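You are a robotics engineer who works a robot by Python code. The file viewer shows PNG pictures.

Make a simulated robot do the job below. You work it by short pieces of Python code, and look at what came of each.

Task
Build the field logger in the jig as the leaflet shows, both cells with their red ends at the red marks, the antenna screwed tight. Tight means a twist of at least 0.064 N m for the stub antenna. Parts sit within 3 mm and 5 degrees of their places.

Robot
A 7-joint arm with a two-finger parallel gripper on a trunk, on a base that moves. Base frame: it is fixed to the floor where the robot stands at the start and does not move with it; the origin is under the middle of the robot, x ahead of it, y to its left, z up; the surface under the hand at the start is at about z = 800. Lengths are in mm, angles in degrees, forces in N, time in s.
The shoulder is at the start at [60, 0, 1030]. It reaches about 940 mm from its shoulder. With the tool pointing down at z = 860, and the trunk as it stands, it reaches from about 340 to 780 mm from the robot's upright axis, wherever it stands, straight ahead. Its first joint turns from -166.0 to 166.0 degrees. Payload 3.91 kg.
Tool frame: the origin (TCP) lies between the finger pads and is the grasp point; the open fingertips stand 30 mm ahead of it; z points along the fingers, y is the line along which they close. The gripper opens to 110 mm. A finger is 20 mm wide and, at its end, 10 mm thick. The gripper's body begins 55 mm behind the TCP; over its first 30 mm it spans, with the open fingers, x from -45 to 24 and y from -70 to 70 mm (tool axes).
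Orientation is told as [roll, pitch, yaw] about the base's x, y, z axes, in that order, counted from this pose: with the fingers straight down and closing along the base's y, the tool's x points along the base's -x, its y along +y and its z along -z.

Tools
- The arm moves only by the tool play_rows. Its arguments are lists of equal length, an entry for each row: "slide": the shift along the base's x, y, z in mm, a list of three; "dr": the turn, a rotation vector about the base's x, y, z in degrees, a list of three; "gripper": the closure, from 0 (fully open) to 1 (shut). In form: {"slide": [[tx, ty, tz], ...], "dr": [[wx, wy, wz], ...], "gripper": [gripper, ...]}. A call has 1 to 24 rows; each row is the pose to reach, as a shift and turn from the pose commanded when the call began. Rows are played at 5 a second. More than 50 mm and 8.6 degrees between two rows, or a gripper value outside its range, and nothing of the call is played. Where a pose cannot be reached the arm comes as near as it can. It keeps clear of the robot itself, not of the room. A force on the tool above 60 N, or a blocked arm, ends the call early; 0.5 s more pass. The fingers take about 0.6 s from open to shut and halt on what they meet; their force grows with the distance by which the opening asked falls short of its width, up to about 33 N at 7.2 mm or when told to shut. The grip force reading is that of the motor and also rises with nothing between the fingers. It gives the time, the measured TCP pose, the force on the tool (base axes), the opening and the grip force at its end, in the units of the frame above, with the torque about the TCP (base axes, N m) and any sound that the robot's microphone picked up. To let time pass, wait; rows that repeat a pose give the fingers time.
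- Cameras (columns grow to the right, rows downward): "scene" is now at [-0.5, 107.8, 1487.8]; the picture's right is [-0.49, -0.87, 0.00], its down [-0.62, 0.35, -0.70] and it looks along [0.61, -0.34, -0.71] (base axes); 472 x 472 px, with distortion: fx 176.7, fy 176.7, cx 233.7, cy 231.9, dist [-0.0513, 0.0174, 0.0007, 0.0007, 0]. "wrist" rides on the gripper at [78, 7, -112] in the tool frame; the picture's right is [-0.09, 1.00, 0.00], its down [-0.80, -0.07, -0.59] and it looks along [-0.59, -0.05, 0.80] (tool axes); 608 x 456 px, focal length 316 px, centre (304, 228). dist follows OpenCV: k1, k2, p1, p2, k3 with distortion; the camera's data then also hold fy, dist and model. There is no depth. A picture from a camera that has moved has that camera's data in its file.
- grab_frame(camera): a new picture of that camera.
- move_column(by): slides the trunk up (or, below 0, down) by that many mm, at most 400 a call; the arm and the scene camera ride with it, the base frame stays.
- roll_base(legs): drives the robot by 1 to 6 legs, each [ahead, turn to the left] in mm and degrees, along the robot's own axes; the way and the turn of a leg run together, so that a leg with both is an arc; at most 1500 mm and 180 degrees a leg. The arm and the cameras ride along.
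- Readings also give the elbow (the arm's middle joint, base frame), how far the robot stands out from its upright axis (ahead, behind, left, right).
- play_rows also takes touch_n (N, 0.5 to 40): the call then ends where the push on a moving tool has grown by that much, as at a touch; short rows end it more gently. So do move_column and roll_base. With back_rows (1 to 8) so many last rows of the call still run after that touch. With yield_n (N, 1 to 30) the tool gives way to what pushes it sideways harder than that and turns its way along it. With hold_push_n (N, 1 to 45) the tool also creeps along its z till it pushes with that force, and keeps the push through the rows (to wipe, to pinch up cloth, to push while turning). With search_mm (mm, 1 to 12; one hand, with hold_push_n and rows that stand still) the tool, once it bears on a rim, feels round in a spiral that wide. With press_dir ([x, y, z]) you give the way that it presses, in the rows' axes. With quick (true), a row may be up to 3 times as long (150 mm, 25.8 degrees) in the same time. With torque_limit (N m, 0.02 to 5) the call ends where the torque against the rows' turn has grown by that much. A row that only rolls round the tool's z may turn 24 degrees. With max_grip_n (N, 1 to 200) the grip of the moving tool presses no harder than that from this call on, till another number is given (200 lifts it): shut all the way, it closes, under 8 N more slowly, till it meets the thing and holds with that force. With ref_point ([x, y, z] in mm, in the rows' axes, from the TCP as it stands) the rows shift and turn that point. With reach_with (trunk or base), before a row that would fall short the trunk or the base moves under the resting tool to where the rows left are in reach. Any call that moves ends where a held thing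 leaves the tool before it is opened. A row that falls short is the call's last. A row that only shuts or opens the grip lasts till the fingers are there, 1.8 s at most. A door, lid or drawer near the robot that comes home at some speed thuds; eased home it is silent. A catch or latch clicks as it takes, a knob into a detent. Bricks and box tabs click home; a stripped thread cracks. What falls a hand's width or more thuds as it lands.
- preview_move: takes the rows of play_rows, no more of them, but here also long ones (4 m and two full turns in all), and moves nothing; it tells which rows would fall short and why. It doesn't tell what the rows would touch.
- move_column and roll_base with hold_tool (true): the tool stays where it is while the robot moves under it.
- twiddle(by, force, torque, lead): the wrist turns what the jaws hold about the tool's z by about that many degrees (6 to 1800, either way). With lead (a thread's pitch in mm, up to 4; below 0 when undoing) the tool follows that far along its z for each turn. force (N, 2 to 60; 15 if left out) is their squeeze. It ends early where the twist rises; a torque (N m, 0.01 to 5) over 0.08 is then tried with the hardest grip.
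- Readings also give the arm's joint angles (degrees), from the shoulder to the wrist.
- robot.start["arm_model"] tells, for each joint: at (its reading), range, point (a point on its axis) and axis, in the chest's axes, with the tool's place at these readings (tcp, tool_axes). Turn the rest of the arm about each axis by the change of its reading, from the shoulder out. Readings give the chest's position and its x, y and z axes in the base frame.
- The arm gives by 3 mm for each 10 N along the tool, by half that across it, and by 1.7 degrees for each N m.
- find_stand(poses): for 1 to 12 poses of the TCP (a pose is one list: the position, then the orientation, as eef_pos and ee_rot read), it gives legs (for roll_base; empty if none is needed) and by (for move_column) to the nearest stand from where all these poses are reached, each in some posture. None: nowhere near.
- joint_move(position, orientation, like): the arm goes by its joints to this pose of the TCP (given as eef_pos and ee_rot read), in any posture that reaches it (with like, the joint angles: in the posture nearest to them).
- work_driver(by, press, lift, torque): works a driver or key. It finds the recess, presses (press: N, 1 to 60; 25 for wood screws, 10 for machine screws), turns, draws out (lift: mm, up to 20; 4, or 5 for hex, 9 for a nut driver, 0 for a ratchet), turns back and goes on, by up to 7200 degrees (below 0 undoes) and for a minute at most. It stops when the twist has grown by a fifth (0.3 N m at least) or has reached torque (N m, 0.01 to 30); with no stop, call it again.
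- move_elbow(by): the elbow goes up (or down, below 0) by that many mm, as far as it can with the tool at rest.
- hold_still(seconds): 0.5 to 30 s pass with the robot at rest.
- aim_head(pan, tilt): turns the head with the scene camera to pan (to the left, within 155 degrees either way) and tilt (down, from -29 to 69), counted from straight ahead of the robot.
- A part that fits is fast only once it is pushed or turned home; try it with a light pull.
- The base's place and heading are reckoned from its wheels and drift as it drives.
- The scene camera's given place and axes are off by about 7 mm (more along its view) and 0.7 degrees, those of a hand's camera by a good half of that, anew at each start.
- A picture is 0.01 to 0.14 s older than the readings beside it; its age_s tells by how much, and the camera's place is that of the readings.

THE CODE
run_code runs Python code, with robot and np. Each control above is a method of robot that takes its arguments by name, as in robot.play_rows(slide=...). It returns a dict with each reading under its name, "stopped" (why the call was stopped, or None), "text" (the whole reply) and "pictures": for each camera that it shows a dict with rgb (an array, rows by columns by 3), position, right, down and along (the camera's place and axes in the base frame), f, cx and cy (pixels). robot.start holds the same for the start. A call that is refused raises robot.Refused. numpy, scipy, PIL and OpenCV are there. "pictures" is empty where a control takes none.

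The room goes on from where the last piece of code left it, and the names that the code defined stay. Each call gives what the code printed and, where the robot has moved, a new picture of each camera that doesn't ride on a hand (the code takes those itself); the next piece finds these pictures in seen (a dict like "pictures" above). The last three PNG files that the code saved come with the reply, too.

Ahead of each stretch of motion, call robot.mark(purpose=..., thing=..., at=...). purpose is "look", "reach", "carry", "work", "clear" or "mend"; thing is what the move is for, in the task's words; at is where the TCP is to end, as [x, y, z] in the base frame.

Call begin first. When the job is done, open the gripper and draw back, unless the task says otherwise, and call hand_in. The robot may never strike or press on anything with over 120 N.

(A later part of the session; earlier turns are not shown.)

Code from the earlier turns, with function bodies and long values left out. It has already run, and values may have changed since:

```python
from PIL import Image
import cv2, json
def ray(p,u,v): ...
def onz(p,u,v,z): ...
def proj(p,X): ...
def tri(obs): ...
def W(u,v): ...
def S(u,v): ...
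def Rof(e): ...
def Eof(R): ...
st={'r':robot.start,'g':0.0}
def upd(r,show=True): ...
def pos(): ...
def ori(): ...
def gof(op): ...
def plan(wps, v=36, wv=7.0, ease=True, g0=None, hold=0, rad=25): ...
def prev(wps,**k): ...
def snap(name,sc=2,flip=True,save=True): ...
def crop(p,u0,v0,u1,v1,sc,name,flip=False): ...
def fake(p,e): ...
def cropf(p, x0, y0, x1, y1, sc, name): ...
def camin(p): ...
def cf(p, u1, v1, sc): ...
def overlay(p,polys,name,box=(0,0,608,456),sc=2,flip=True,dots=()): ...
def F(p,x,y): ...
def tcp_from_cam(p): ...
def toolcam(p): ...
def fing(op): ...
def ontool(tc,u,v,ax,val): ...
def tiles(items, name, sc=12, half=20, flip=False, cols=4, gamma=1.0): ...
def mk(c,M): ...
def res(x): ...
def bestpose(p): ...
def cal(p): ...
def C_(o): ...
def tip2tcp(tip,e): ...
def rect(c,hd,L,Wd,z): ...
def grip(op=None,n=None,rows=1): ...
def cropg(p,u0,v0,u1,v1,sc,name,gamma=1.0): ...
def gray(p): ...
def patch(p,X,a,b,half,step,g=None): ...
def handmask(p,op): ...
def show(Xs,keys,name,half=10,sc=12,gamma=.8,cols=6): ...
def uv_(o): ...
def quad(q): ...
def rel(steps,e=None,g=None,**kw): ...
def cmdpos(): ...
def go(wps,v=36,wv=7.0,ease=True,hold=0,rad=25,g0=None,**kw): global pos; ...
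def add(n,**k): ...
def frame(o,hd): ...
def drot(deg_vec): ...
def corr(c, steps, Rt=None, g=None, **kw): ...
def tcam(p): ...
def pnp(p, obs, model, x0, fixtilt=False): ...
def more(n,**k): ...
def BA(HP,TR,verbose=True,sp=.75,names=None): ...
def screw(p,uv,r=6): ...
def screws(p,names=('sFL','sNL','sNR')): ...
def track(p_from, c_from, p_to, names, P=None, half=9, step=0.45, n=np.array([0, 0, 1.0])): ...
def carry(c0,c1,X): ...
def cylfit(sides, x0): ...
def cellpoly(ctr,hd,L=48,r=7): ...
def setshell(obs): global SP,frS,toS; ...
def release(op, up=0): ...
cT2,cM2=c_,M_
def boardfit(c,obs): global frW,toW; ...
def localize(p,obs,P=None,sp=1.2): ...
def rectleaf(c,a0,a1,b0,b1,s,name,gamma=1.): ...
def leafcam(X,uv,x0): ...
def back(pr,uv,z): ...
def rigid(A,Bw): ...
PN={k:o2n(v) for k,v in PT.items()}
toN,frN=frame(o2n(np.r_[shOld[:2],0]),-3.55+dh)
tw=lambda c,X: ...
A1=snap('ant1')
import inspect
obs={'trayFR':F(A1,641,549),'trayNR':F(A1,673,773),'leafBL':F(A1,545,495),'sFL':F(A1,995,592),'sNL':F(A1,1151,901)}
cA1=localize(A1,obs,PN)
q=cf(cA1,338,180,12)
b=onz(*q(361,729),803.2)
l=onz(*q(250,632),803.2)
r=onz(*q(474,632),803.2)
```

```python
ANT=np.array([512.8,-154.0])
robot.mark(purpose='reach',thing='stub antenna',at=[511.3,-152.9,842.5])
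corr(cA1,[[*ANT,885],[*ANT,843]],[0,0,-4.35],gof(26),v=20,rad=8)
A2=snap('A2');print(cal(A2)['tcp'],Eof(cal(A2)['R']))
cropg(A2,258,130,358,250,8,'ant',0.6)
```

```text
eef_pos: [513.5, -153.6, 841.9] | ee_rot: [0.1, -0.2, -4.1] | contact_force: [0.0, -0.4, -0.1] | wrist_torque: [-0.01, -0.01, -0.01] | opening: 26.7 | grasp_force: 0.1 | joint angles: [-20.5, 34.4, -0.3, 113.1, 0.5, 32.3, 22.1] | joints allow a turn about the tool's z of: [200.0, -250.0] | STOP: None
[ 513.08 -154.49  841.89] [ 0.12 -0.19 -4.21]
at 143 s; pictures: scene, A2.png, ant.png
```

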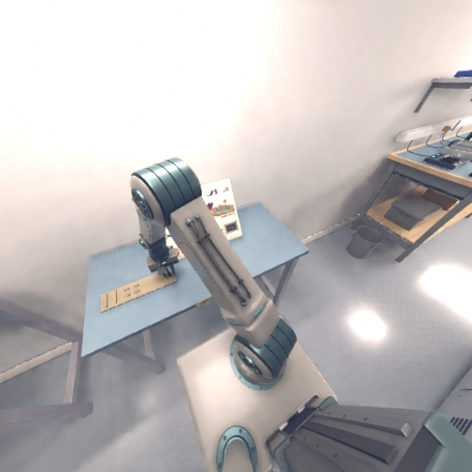

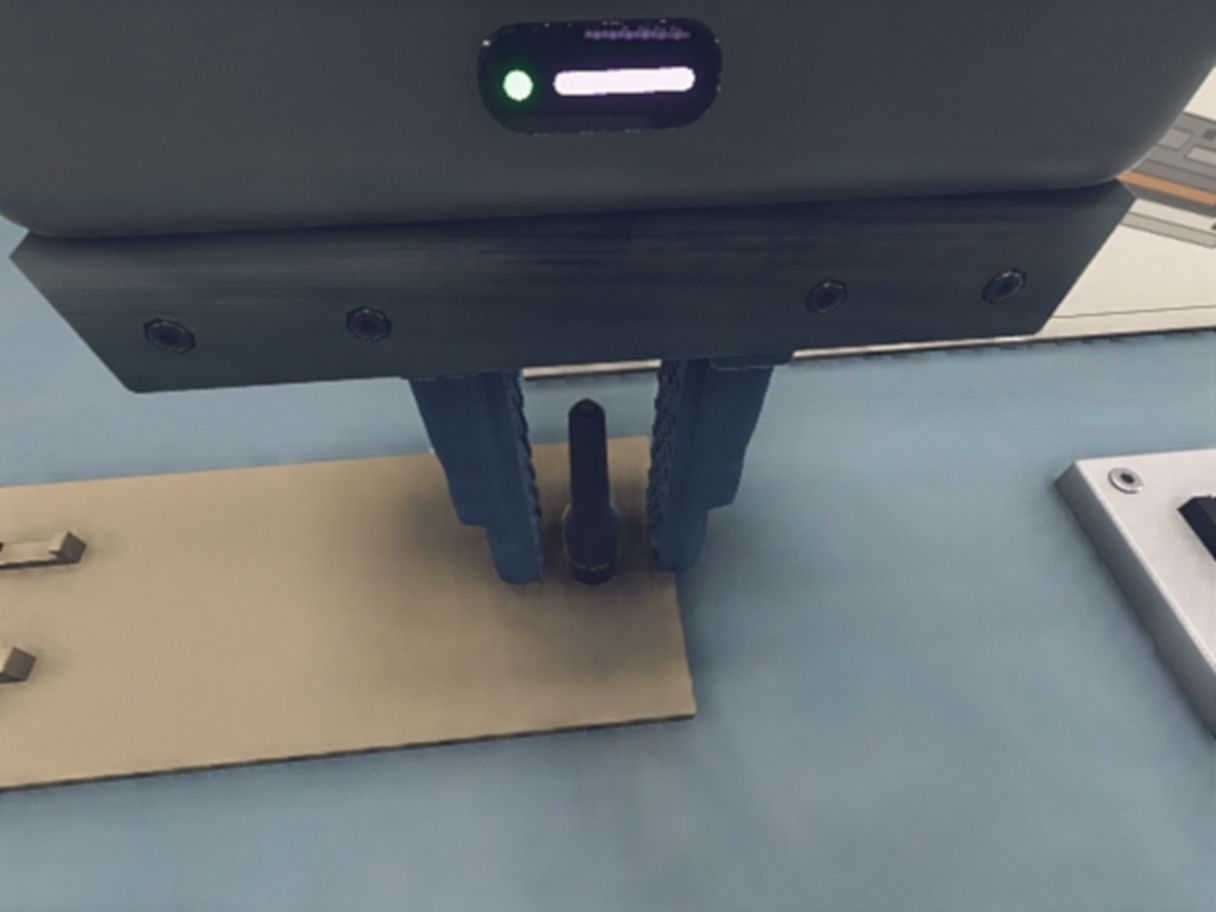

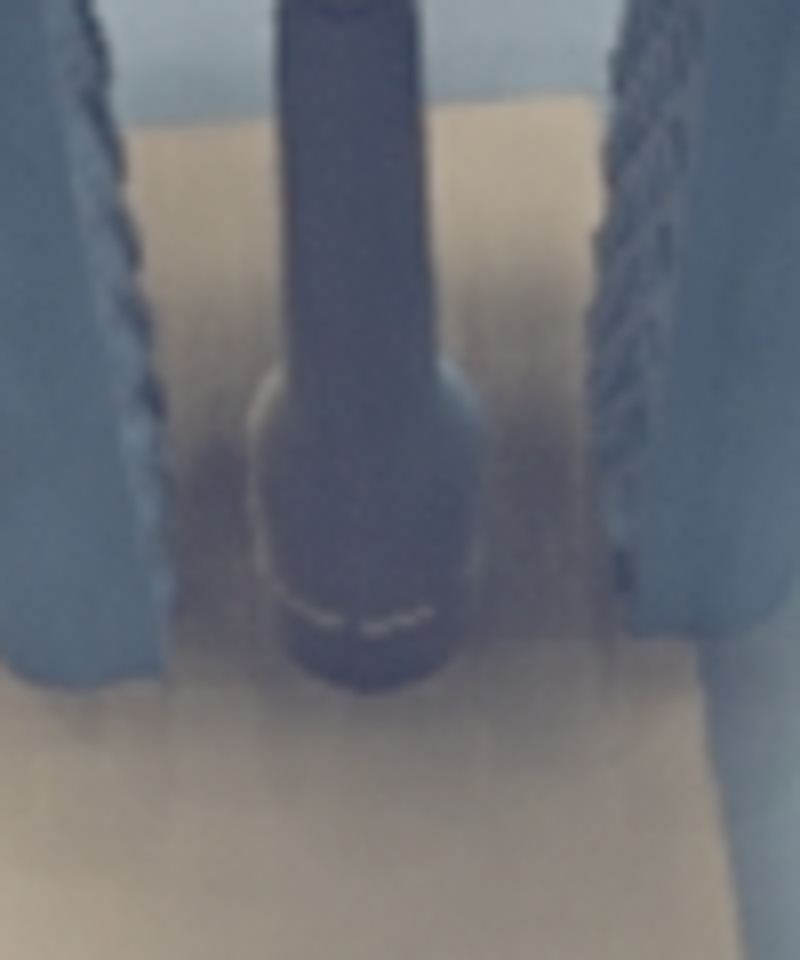

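```python
obs={'trayNR':F(A2,695,714),'sFL':screw(A2,F(A2,1127,480)[1:]),'trayFR':F(A2,648,436)}
cA2=localize(A2,obs,PN)
q=cf(cA2,358,250,8)
b=onz(*q(372,693),803.2);print('near bottom',b,cA2['R'].T@(b-cA2['tcp']))
cropg(A2,278,200,338,270,12,'ant2',0.6)
tc=tcam(A2);q2=cf(tc,358,250,8)
for xy in [(256,480),(484,470),(372,693),(365,630)]:
    print(xy,ontool(*q2(*xy),0,0.),ontool(*q2(*xy),0,6.3))
print('fingers',ontool(*q2(165,682),2,33),ontool(*q2(632,636),2,33))
```

```text
loc [ 0.48 -1.03  0.15  0.03 -0.01 -0.02] n 3 max px 0.17 tcp [ 513.56 -155.52  842.04] [ 0.15 -0.2  -4.23]
near bottom [ 506.37 -153.24  803.2 ] [ 7.48  1.64 38.82]
(256, 480) [ 0.    7.75 24.1 ] [ 6.3   7.47 13.13]
(484, 470) [ 0.   -5.96 25.08] [ 6.3  -5.09 14.02]
(372, 693) [ 0.    1.33 54.88] [ 6.3   1.59 41.35]
(365, 630) [ 0.    1.63 45.09] [ 6.3   1.86 32.38]
fingers [ 8.33 14.15 33.  ] [  7.88 -14.38  33.  ]
at 143 s; pictures: ant2.png
```

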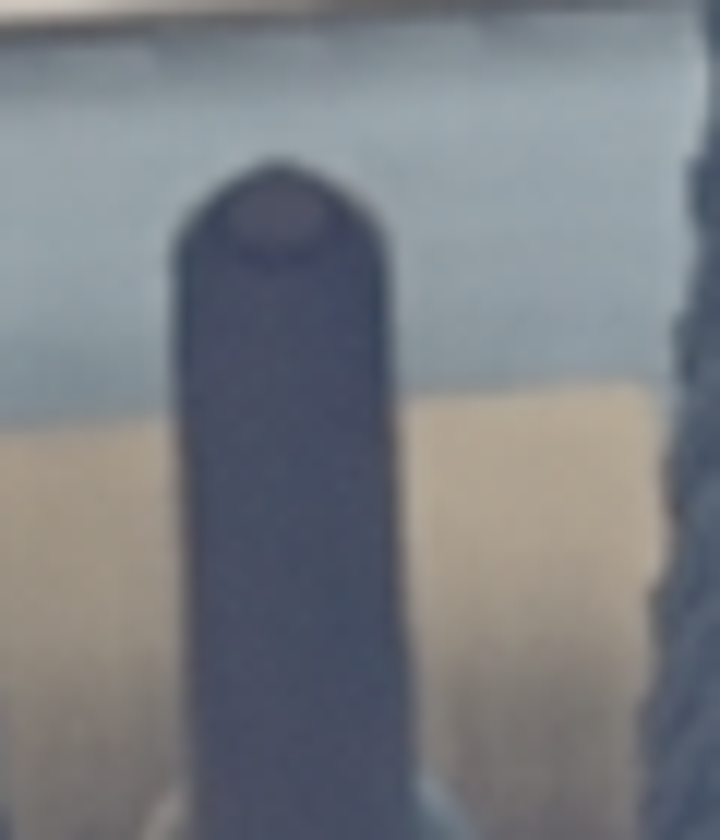

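```python
a=cf(cA1,338,180,12)(357,158);b=cf(cA2,338,270,12)(278,215)
T=tri([a,b]);print(T)
T=T[0] if isinstance(T,tuple) else T
print(cA2['R'].T@(T-cA2['tcp']))
# barrel width
q=cf(cA2,358,250,8)
for z in (803.2,806):
    print(onz(*q(283,615),z),onz(*q(468,605),z))
print(cT2,cM2)
```

```text
(array([ 512.81, -154.09,  863.32]), [array([-0.2,  0. ]), array([ 0.4, -0. ])])
[  0.78   1.42 -21.28]
[ 512.66 -148.44  803.2 ] [ 511.39 -160.25  803.2 ]
[ 511.23 -148.39  806.  ] [ 509.99 -159.97  806.  ]
[  75.79    4.43 -107.89] [[-0.09 -0.8  -0.59]
 [ 1.   -0.07 -0.06]
 [ 0.   -0.6   0.8 ]]
at 143 s; pictures: none, as the robot has not moved
```

```python
corr(cA2,[[512.8,-154.1,842.2]],[0,0,-4.3],gof(19),v=10,ease=False,hold=1)
A3=snap('A3')
obs=track(A2,cA2,A3,['trayNR','sFL','trayFR'],PN)
cA3=localize(A3,obs,PN);print(cA3['R'].T@(T-cA3['tcp']))
cropg(A3,268,150,348,270,8,'ant',0.6)
```

```text
eef_pos: [510.4, -153.8, 843.0] | ee_rot: [0.4, 0.3, -4.2] | contact_force: [-0.2, 0.0, -0.2] | wrist_torque: [0.02, 0.01, -0.01] | opening: 19.4 | grasp_force: 0.1 | joint angles: [-20.2, 34.4, 0.1, 113.0, 0.8, 32.6, 21.8] | joints allow a turn about the tool's z of: [200.0, -250.0] | STOP: None
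lost trayFR 0.9641572
loc [ 1.47 -0.46 -0.47  0.02 -0.   -0.02] n 2 max px 0.11 tcp [ 512.43 -154.45  842.59] [ 0.43  0.29 -4.22]
[ -0.25   0.54 -20.73]
at 143 s; pictures: scene, A3.png, ant.png
```

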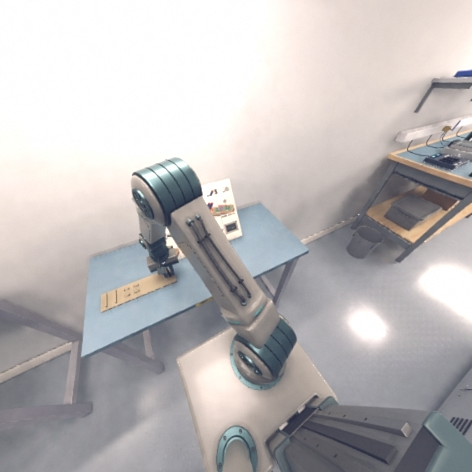

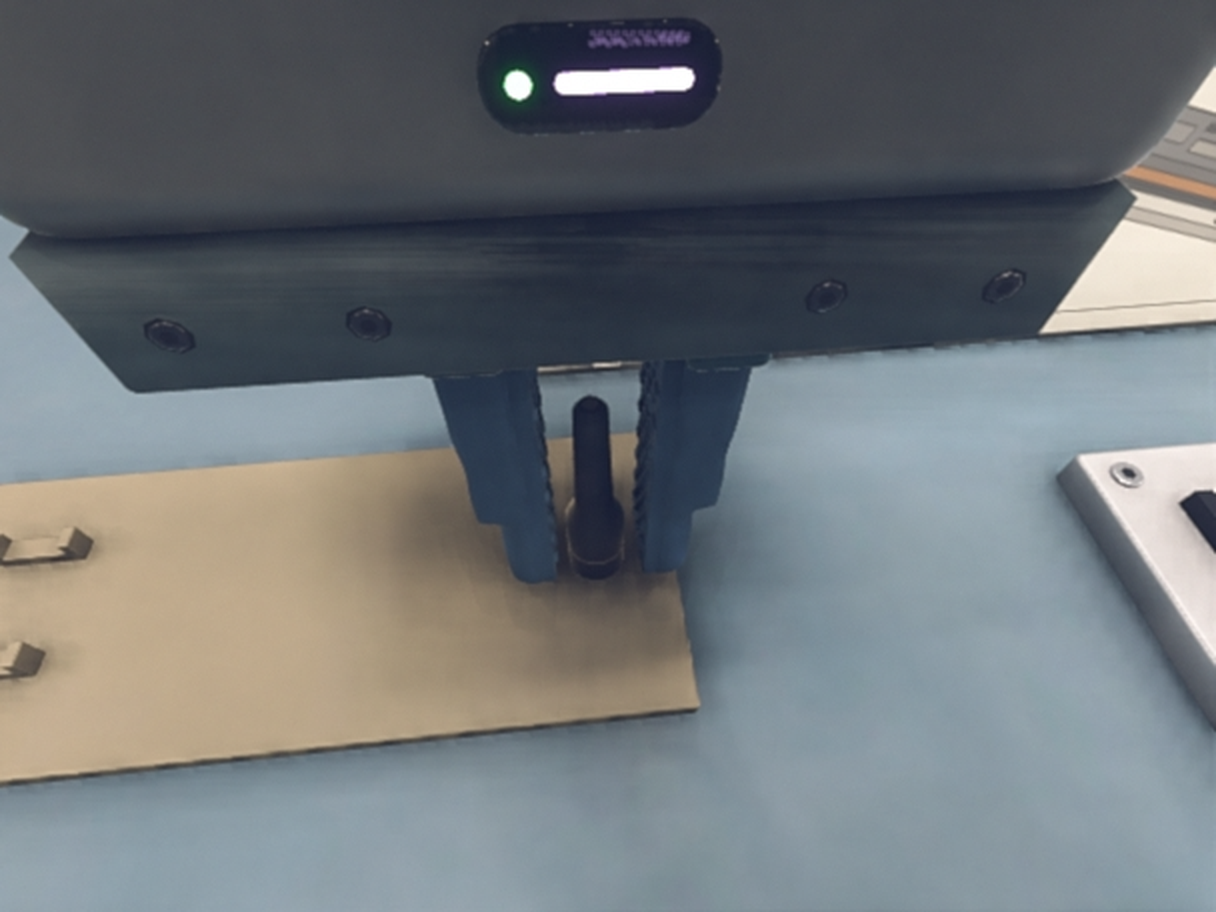

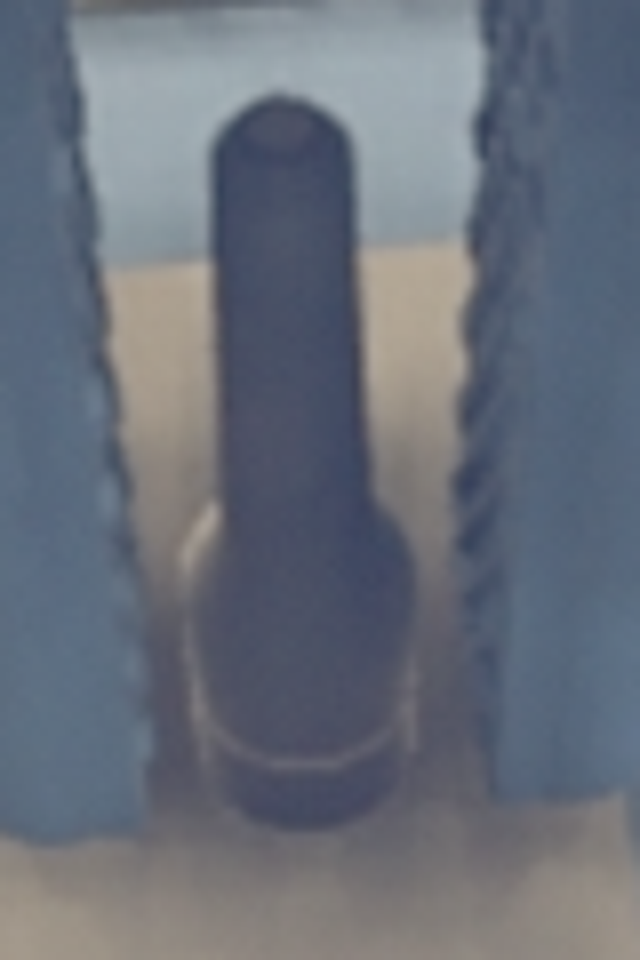

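```python
grip(n=20)
A4=snap('A4',save=False)
cropg(A4,268,150,348,270,8,'ant',0.6)
print(frN([15.6,-36.1,841.2]))
```

```text
eef_pos: [511.7, -151.9, 842.3] | ee_rot: [0.1, 0.5, -4.1] | contact_force: [-0.7, -0.2, 0.2] | mean force: [0.06, -0.13, -0.07] | wrist_torque: [-0.01, 0.02, 0.0] | opening: 12.8 | grasp_force: 19.6 | joint angles: [-20.6, 34.6, -0.2, 112.7, 0.6, 33.1, 22.2] | joints allow a turn about the tool's z of: [200.0, -250.0] | STOP: None
[ 471.42 -397.24  841.2 ]
at 144 s; pictures: scene, ant.png
```

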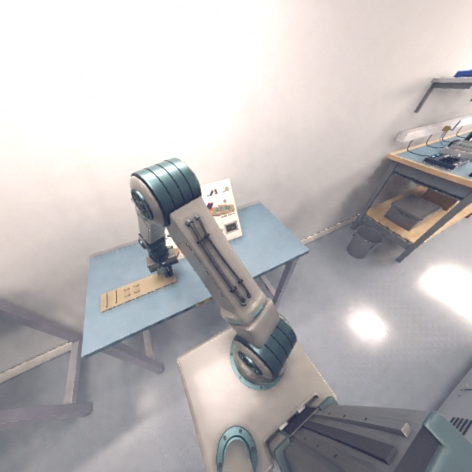

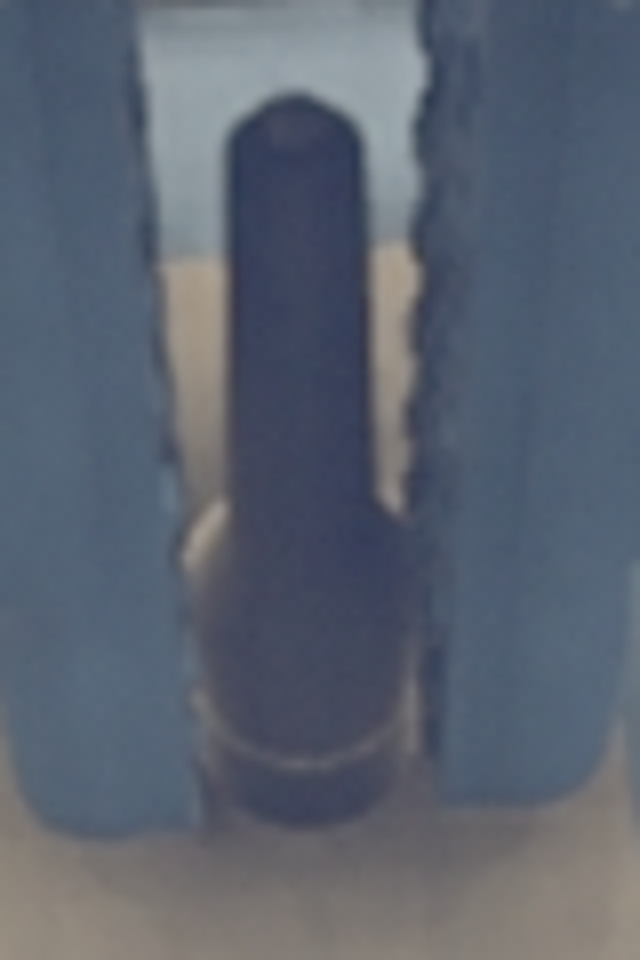

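```python
SMA=frN([15.6,-36.1,841.2])
robot.mark(purpose='carry',thing='stub antenna',at=[471.4,-397.2,877])
p=pos()
go([(p+[0,0,35],None,None),([505,-190,905],None,None),([473,-385,905],None,None),([SMA[0],SMA[1],896],[0,0,-4.3],None)],v=30,rad=22)
A5=snap('A5');print(cal(A5)['tcp'],Eof(cal(A5)['R']))
cropg(A5,258,110,358,270,6,'ant',0.6)
```

```text
eef_pos: [471.2, -397.0, 895.3] | ee_rot: [0.0, -0.1, -4.1] | contact_force: [0.5, -0.3, -0.9] | wrist_torque: [-0.02, -0.01, 0.02] | opening: 12.8 | grasp_force: 19.7 | joint angles: [8.5, 22.7, -3.5, 122.4, 2.2, 35.0, -11.3] | joints allow a turn about the tool's z of: [240.0, -220.0] | STOP: None
[ 471.32 -397.21  895.58] [-0.06 -0.06 -4.13]
at 147 s; pictures: scene, A5.png, ant.png
```

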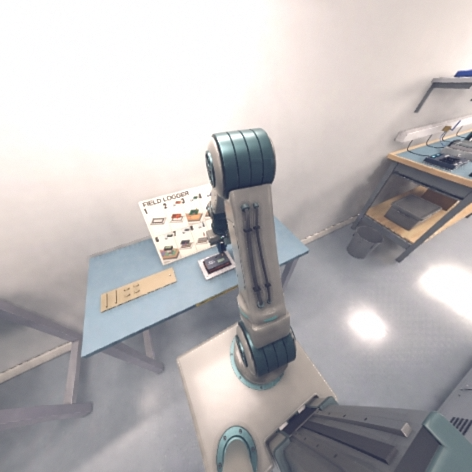

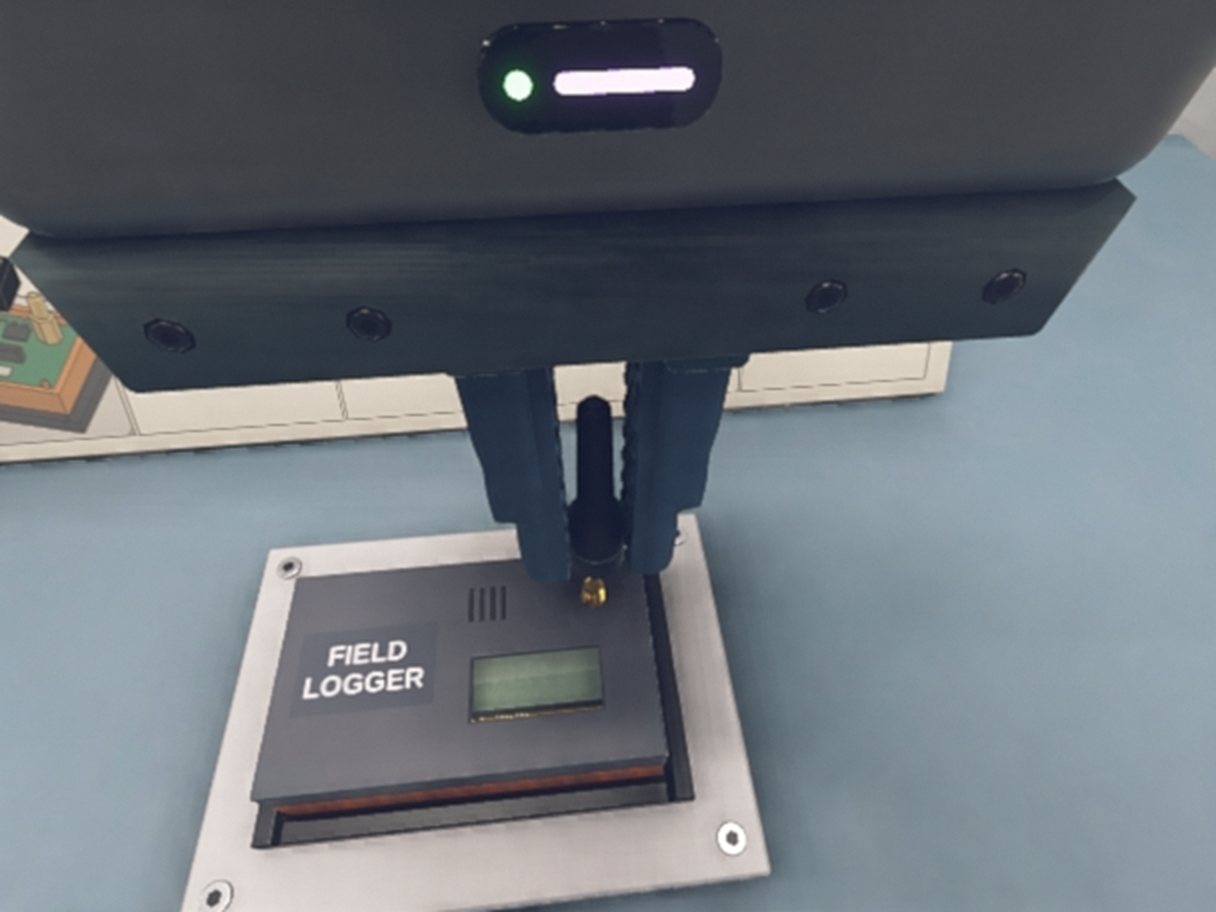

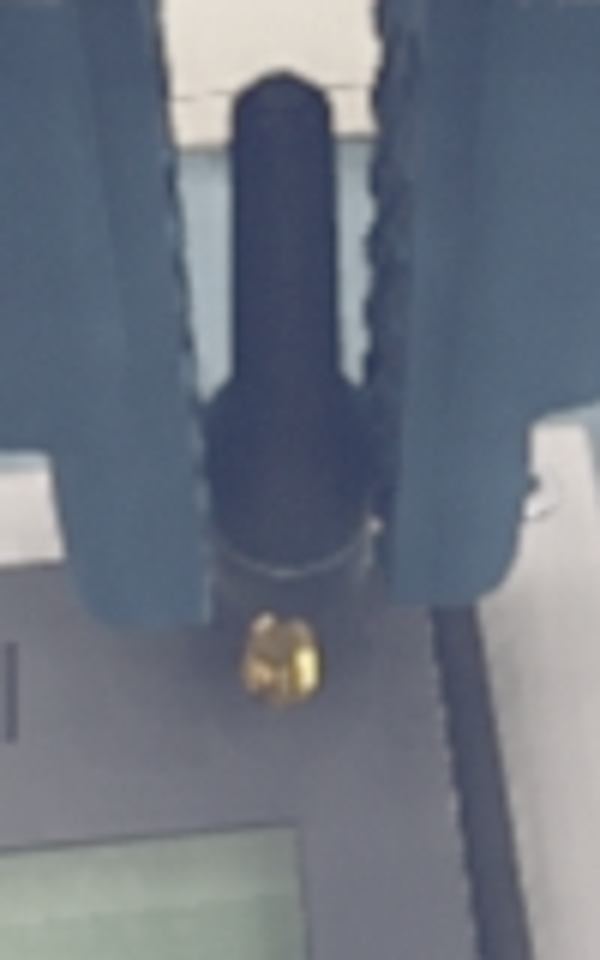

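```python
obs={'sFL':screw(A5,F(A5,290,567)[1:]),'sNL':screw(A5,F(A5,214,897)[1:]),'sNR':screw(A5,F(A5,732,837)[1:]),'cNR':F(A5,771,875),'cFL':F(A5,269,549)}
cA5=localize(A5,obs,PN)
cropg(A5,294,142,328,190,20,'post',0.7)
im=Image.open('post.png');from PIL import ImageDraw
d=ImageDraw.Draw(im)
def circ(c,X,r,n=36): return proj(c,np.array([X+[r*np.cos(t),r*np.sin(t),0] for t in np.linspace(0,2*np.pi,n)]))
def drawc(d,uv,u1,v1,sc,col): 
    for u,v in uv:
        x,y=(u1-.5-u)*sc,(v1-.5-v)*sc;d.ellipse([x-1.5,y-1.5,x+1.5,y+1.5],fill=col)
drawc(d,circ(cA5,SMA,3.15),328,190,20,'red');drawc(d,circ(cA5,SMA-[0,0,6.4],3.15),328,190,20,'cyan')
im.save('post2.png')
```

```text
loc [ 0.28 -0.47  0.69  0.01  0.01 -0.09] n 5 max px 0.68 tcp [ 471.59 -397.67  896.27] [-0.05 -0.04 -4.22]
at 147 s; pictures: post.png, post2.png
```

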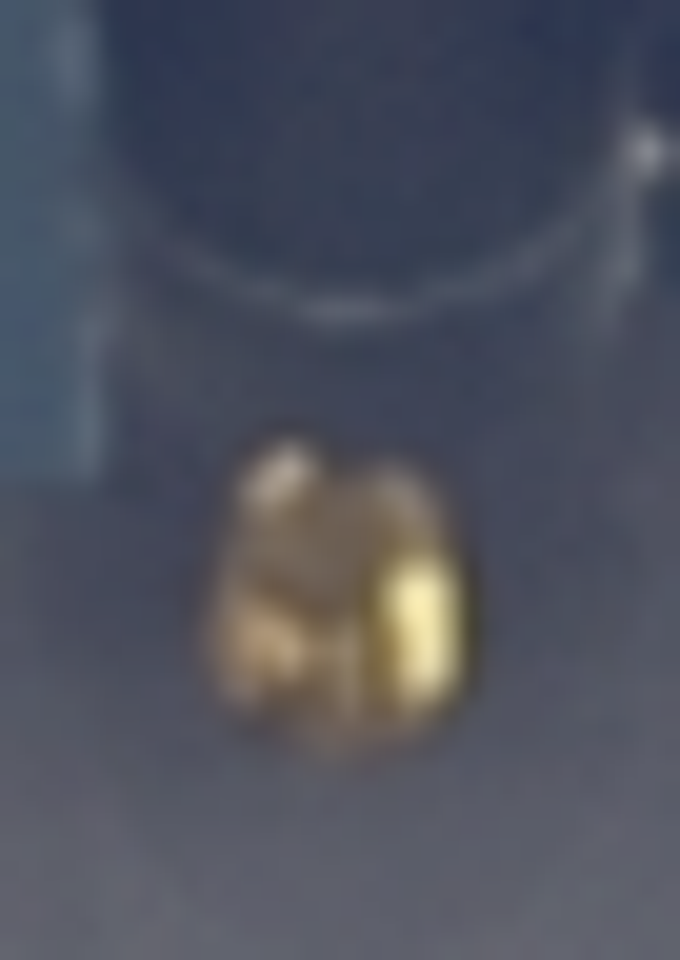

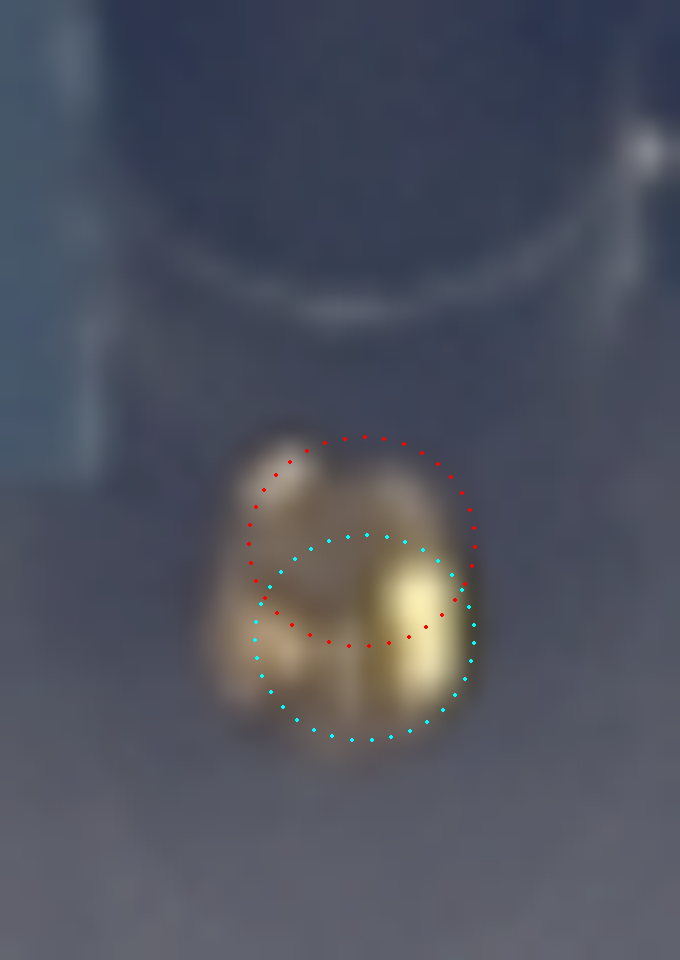

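```python
q=cf(cA5,328,190,20)
print('post top',onz(*q(337,530),841.2),'post base',onz(*q(339,640),834.8))
foot=cA3['R'].T@(np.array([512.8,-154.1,803.2])-cA3['tcp']);print('foot in tool at A3',foot)
tc=tcam(A5);q2=cf(tc,328,190,20)
print('ring near',ontool(*q2(350,312),2,32.5))
q3=cf(tcam(A4),348,270,8);print('A4 ring',ontool(*q3(305,763),2,32.5),'bottom',ontool(*q3(303,828),2,39.4),'sides',ontool(*q3(197,690),2,32.5),ontool(*q3(415,680),2,32.5),'tip',ontool(*q3(294,128),2,-20.7))
print(tw(cA5,foot))
```

```text
post top [ 471.86 -396.61  841.2 ] post base [ 471.45 -396.5   834.8 ]
foot in tool at A3 [-0.54  0.08 39.39]
ring near [ 4.63  0.81 32.5 ]
A4 ring [ 4.53  0.5  32.5 ] bottom [ 5.56  0.8  39.4 ] sides [-1.12  6.83 32.5 ] [-0.59 -6.85 32.5 ] tip [ -0.54  -0.11 -20.7 ]
[ 472.16 -397.67  856.88]
at 147 s; pictures: none, as the robot has not moved
```

```python
POST=np.array([471.55,-396.55,841.2]);foot=np.array([-0.55,0.05,39.4])
tgt=lambda z:[*(POST[:2]-(Rof([0,0,-4.3])@foot)[:2]),z]
corr(cA5,[tgt(883)],[0,0,-4.3],v=7,rad=3)
A6=snap('A6')
names=['sFL','sNL','sNR','cNR','cFL']
cA6=localize(A6,track(A5,cA5,A6,names,PN),PN);print('foot',tw(cA6,foot),'post',POST)
cropg(A6,278,142,338,210,14,'post',0.7)
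```

```text
eef_pos: [470.2, -397.1, 884.2] | ee_rot: [0.0, -0.1, -4.1] | contact_force: [-0.4, -0.6, -0.3] | wrist_torque: [0.01, 0.01, 0.0] | opening: 12.8 | grasp_force: 19.8 | joint angles: [8.6, 24.2, -3.4, 122.9, 2.3, 33.0, -11.4] | joints allow a turn about the tool's z of: [240.0, -220.0] | STOP: None
loc [ 0.35 -0.48 -0.37  0.    0.01 -0.06] n 5 max px 0.23 tcp [ 470.99 -397.49  883.55] [-0.07 -0.04 -4.21]
foot [ 471.57 -397.53  844.15] post [ 471.55 -396.55  841.2 ]
at 148 s; pictures: scene, A6.png, post.png
```

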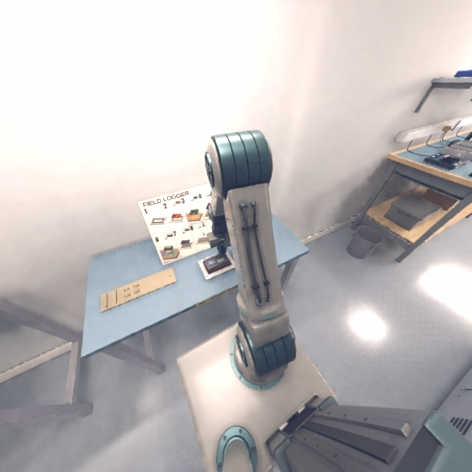

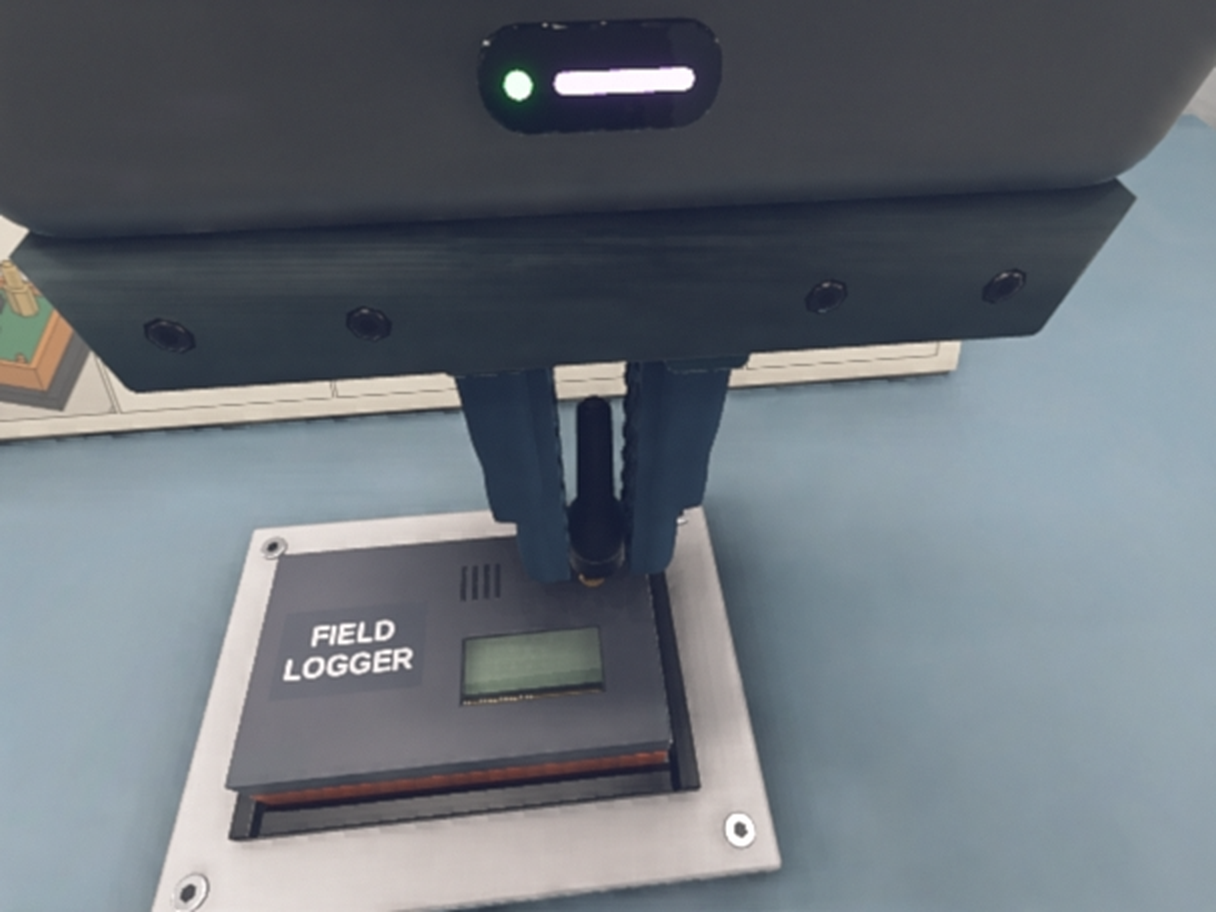

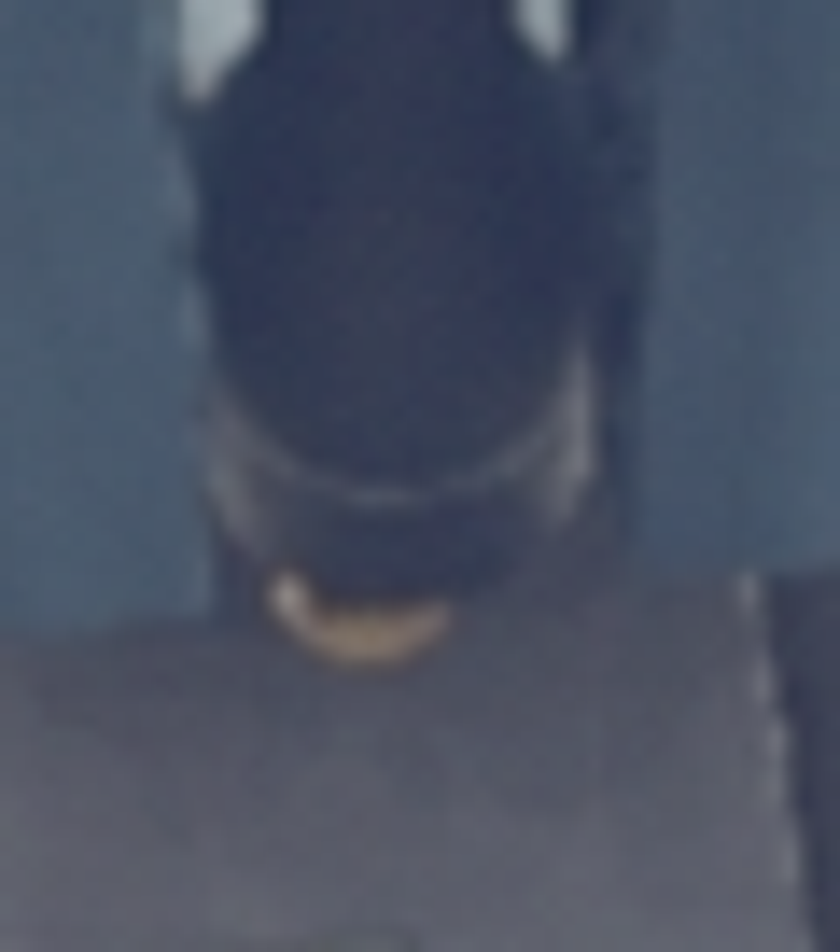

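```python
corr(cA6,[tgt(882.5),tgt(873)],[0,0,-4.3],v=1.2,rad=0.5,ease=False,touch_n=3)
A7=snap('A7')
cA7=localize(A7,track(A6,cA6,A7,names,PN),PN);print('foot',tw(cA7,foot),'post',POST)
cropg(A7,278,142,338,210,14,'post',0.7)
```

```text
eef_pos: [471.3, -394.2, 879.3] | ee_rot: [-0.1, 0.0, -4.6] | contact_force: [-0.5, -0.7, 1.1] | wrist_torque: [-0.02, 0.01, -0.01] | opening: 12.8 | grasp_force: 20.0 | joint angles: [8.4, 24.6, -3.4, 122.9, 2.5, 32.5, -10.8] | joints allow a turn about the tool's z of: [240.0, -220.0] | stopped in row 5: the force on the tool changed by as much as was asked; the commanded pose now lies on the row's line, as far along as the tool got | STOP: stopped in row 5: the force on the tool changed by as much as was asked; the commanded pose now lies on the row's line, as far along as the tool got
loc [ 0.17 -1.13  0.23 -0.   -0.02 -0.06] n 5 max px 0.15 tcp [ 471.52 -396.52  879.84] [-0.09 -0.01 -4.7 ]
foot [ 472.08 -396.58  840.44] post [ 471.55 -396.55  841.2 ]
at 150 s; pictures: scene, A7.png, post.png
```

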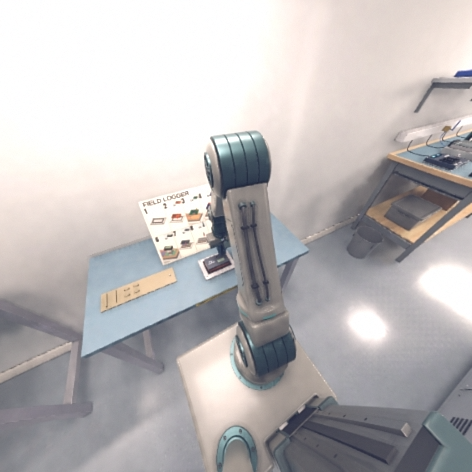

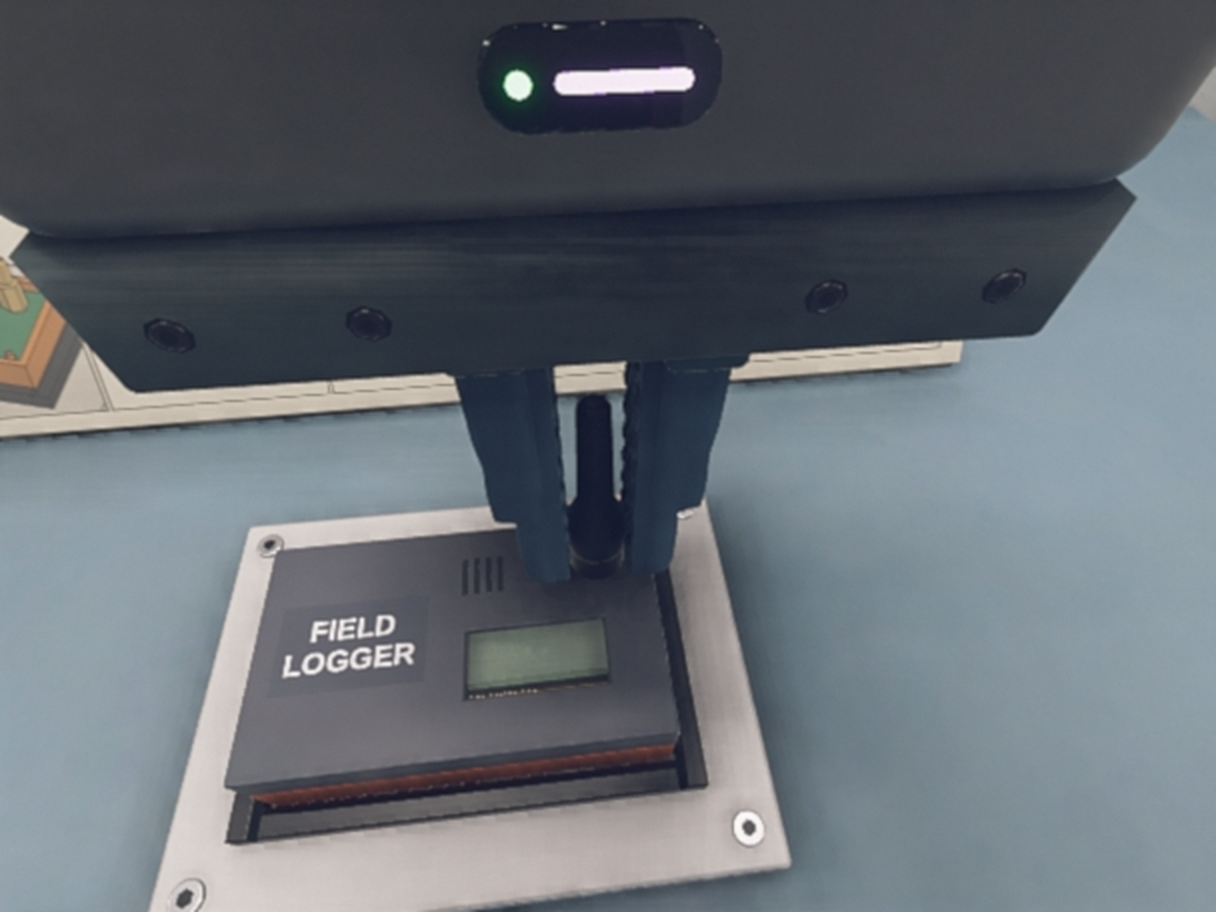

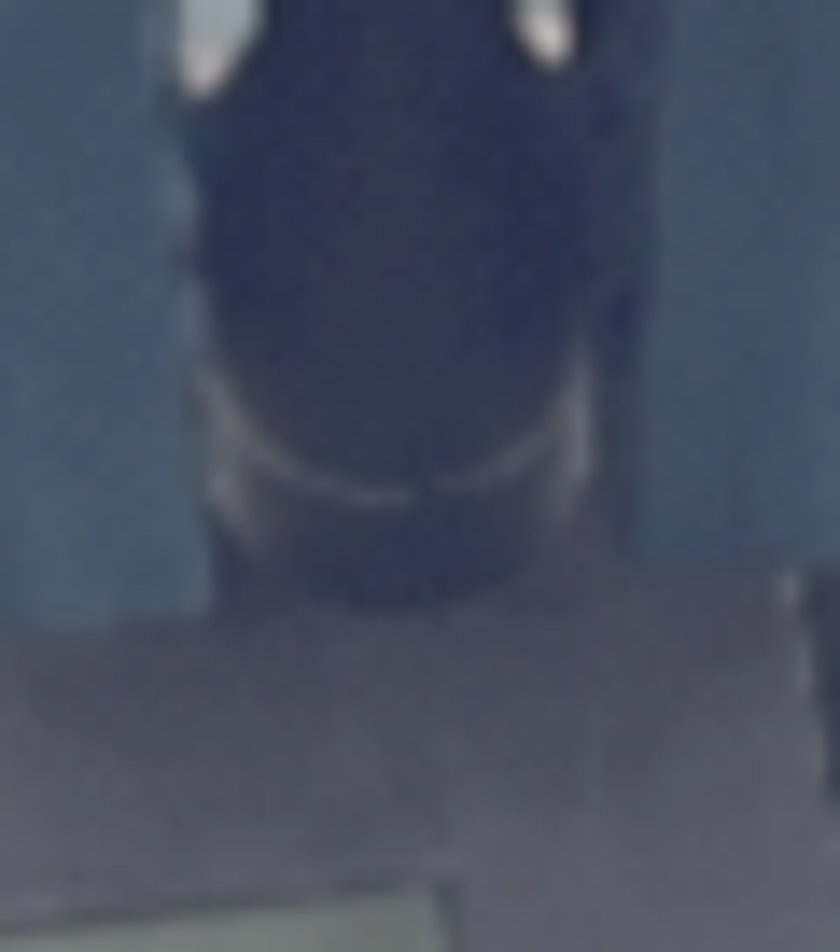

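```python
robot.mark(purpose='work',thing='stub antenna',at=[471.4,-396.0,875])
zt=ori()[:,2]
ang=[0,6,18,36,56,76,96,116,136,156,172,180]
r=robot.play_rows(slide=[[0,0,0]]*len(ang),dr=[(zt*a).tolist() for a in ang],gripper=[1.0]*len(ang),hold_push_n=4,torque_limit=0.12);upd(r);print(r['text'])
A8=snap('A8');print(cal(A8)['tcp'],Eof(cal(A8)['R']))
cropg(A8,268,142,348,270,8,'post',0.7)
```

```text
eef_pos: [469.9, -397.0, 879.2] | ee_rot: [0.1, -0.2, 175.4] | contact_force: [0.2, 1.3, 2.5] | wrist_torque: [0.02, 0.02, -0.03] | opening: 12.8 | grasp_force: 20.0 | joint angles: [-28.0, 33.6, -48.0, 123.0, 39.4, 40.2, 135.7] | joints allow a turn about the tool's z of: [60.0, -360.0] | STOP: None
time_s: 152.4
eef_pos: [469.9, -397.0, 879.2]
ee_rot: [0.1, -0.2, 175.4]
contact_force: [0.2, 1.3, 2.5]
wrist_torque: [0.02, 0.02, -0.03]
opening: 12.8
grasp_force: 20.0
joint angles: [-28.0, 33.6, -48.0, 123.0, 39.4, 40.2, 135.7]
elbow: [292.4, -225.9, 1333.1]
joints allow a turn about the tool's z of: [60.0, -360.0]
trunk travel left (down, up): [-475.0, 135.0]
robot x, y, heading: [9.4, -297.0, -1.9]
stands out: [567.0, 259.0, 258.0, 258.0]
chest position: [9.5, -299.0, 1029.3]
chest axes: [[0.9995, -0.0328, 0.0001], [0.0328, 0.9995, -0.0001], [-0.0001, 0.0001, 1.0]]
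head pan, tilt: [-29.1, 45.3]
[ 471.07 -398.78  879.9 ] [  0.07  -0.13 175.42]
at 152 s; pictures: scene, A8.png, post.png
```

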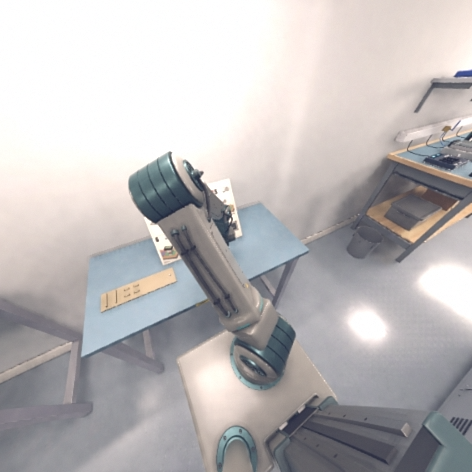

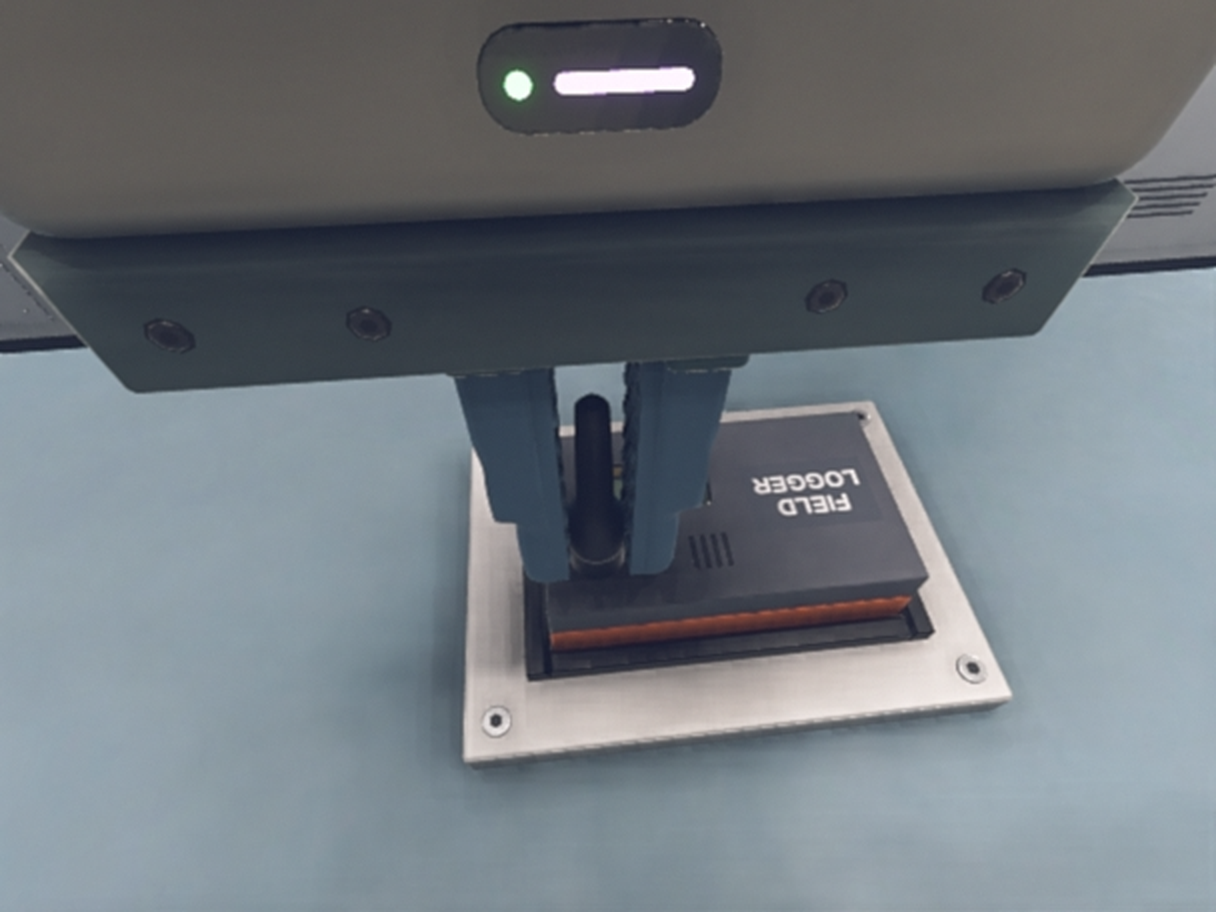

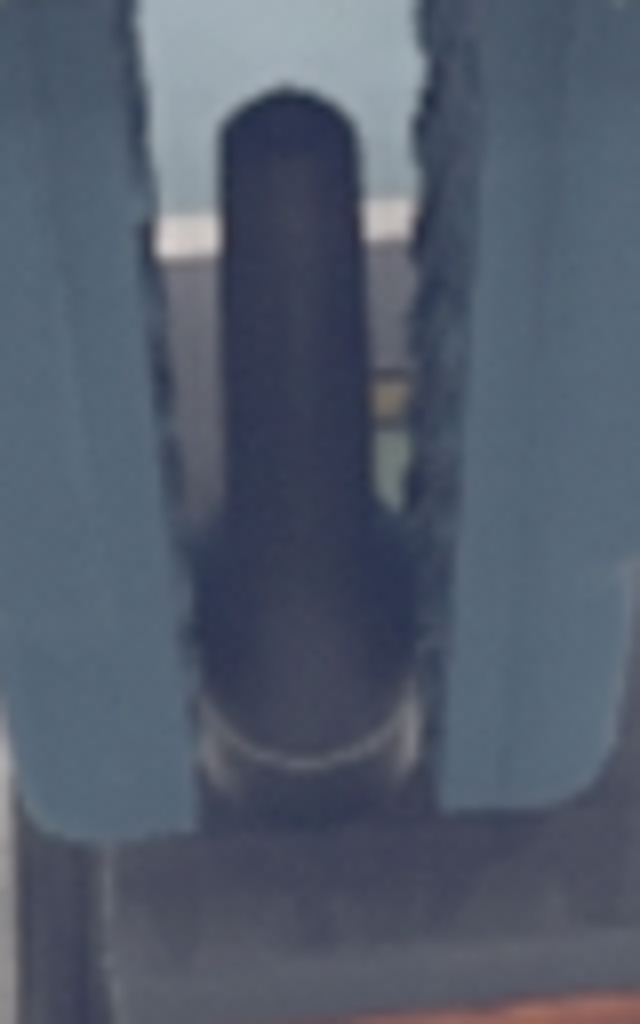

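```python
obs={'sFR':screw(A8,F(A8,496,721)[1:]),'sFL':screw(A8,F(A8,972,668)[1:]),'cFL':F(A8,1012,698),'cNL':F(A8,873,401)}
for k in obs: print(k,onz(cal(A8),*obs[k][1:],PN[k][2]),PN[k], onz(cal(A8),*obs[k][1:],810.8))
cA8=localize(A8,obs,PN);print('foot',tw(cA8,foot),'post',POST)
# use lid features carried from A7
for k,xy in {'txt':(352,645),'vent':(482,576)}.items():
    PN[k]=onz(cA7,*F(A7,*xy)[1:],834.8)
o2=track(A7,cA7,A8,['txt','vent','sFL','cFL'],PN,half=14,step=.5)
for k in o2: print(k,onz(cA8,*o2[k][1:],PN[k][2])-PN[k])
```

```text
sFR [ 498.82 -430.66  812.75] [ 499.69 -427.76  812.75] [ 498.29 -430.9   810.8 ]
sFL [ 507.12 -298.82  811.05] [ 509.44 -297.88  811.05] [ 507.06 -298.67  810.8 ]
cFL [ 515.95 -290.72  808.23] [ 518.86 -289.59  808.23] [ 516.39 -292.42  810.8 ]
cNL [ 406.88 -283.16  808.61] [ 409.47 -282.44  808.61] [ 408.58 -284.7   810.8 ]
drop sFR 2.0
loc [ 2.69  0.65  0.37  0.01 -0.05  0.01] n 3 max px 0.57 tcp [ 473.76 -398.13  880.27] [  0.06  -0.08 175.43]
foot [ 473.15 -398.17  840.87] post [ 471.55 -396.55  841.2 ]
lost sFL 0.61814773
txt [-1.82 -0.07  0.  ]
vent [-1.94 -0.29  0.  ]
cFL [-0.45  0.15  0.  ]
at 152 s; pictures: none, as the robot has not moved
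```

```python
def rect(c,z,cx=468,cy=-375,hx=50,hy=62,s=0.125):
    xs=cx+hx-np.arange(0,2*hx,s);ys=cy+hy-np.arange(0,2*hy,s)
    X,Y=np.meshgrid(xs,ys,indexing='ij');uv=proj(c,np.c_[X.ravel(),Y.ravel(),np.full(X.size,z)]).astype('float32')
    im=cv2.remap(c['rgb'],uv[:,0].reshape(X.shape),uv[:,1].reshape(X.shape),cv2.INTER_CUBIC)
    return (255*(im/255.)**.7).astype('uint8')
for n,c in (('r5',cA5),('r7',cA7),('r8',cA8)):
    im=Image.fromarray(rect(c,834.8));d=ImageDraw.Draw(im);x=(-375+62-POST[1])*8;y=(468+50-POST[0])*8
    d.line([x,0,x,800],fill='red');d.line([0,y,992,y],fill='red');im.save(n+'.png')
```

```text
at 152 s; pictures: r5.png, r7.png, r8.png
```

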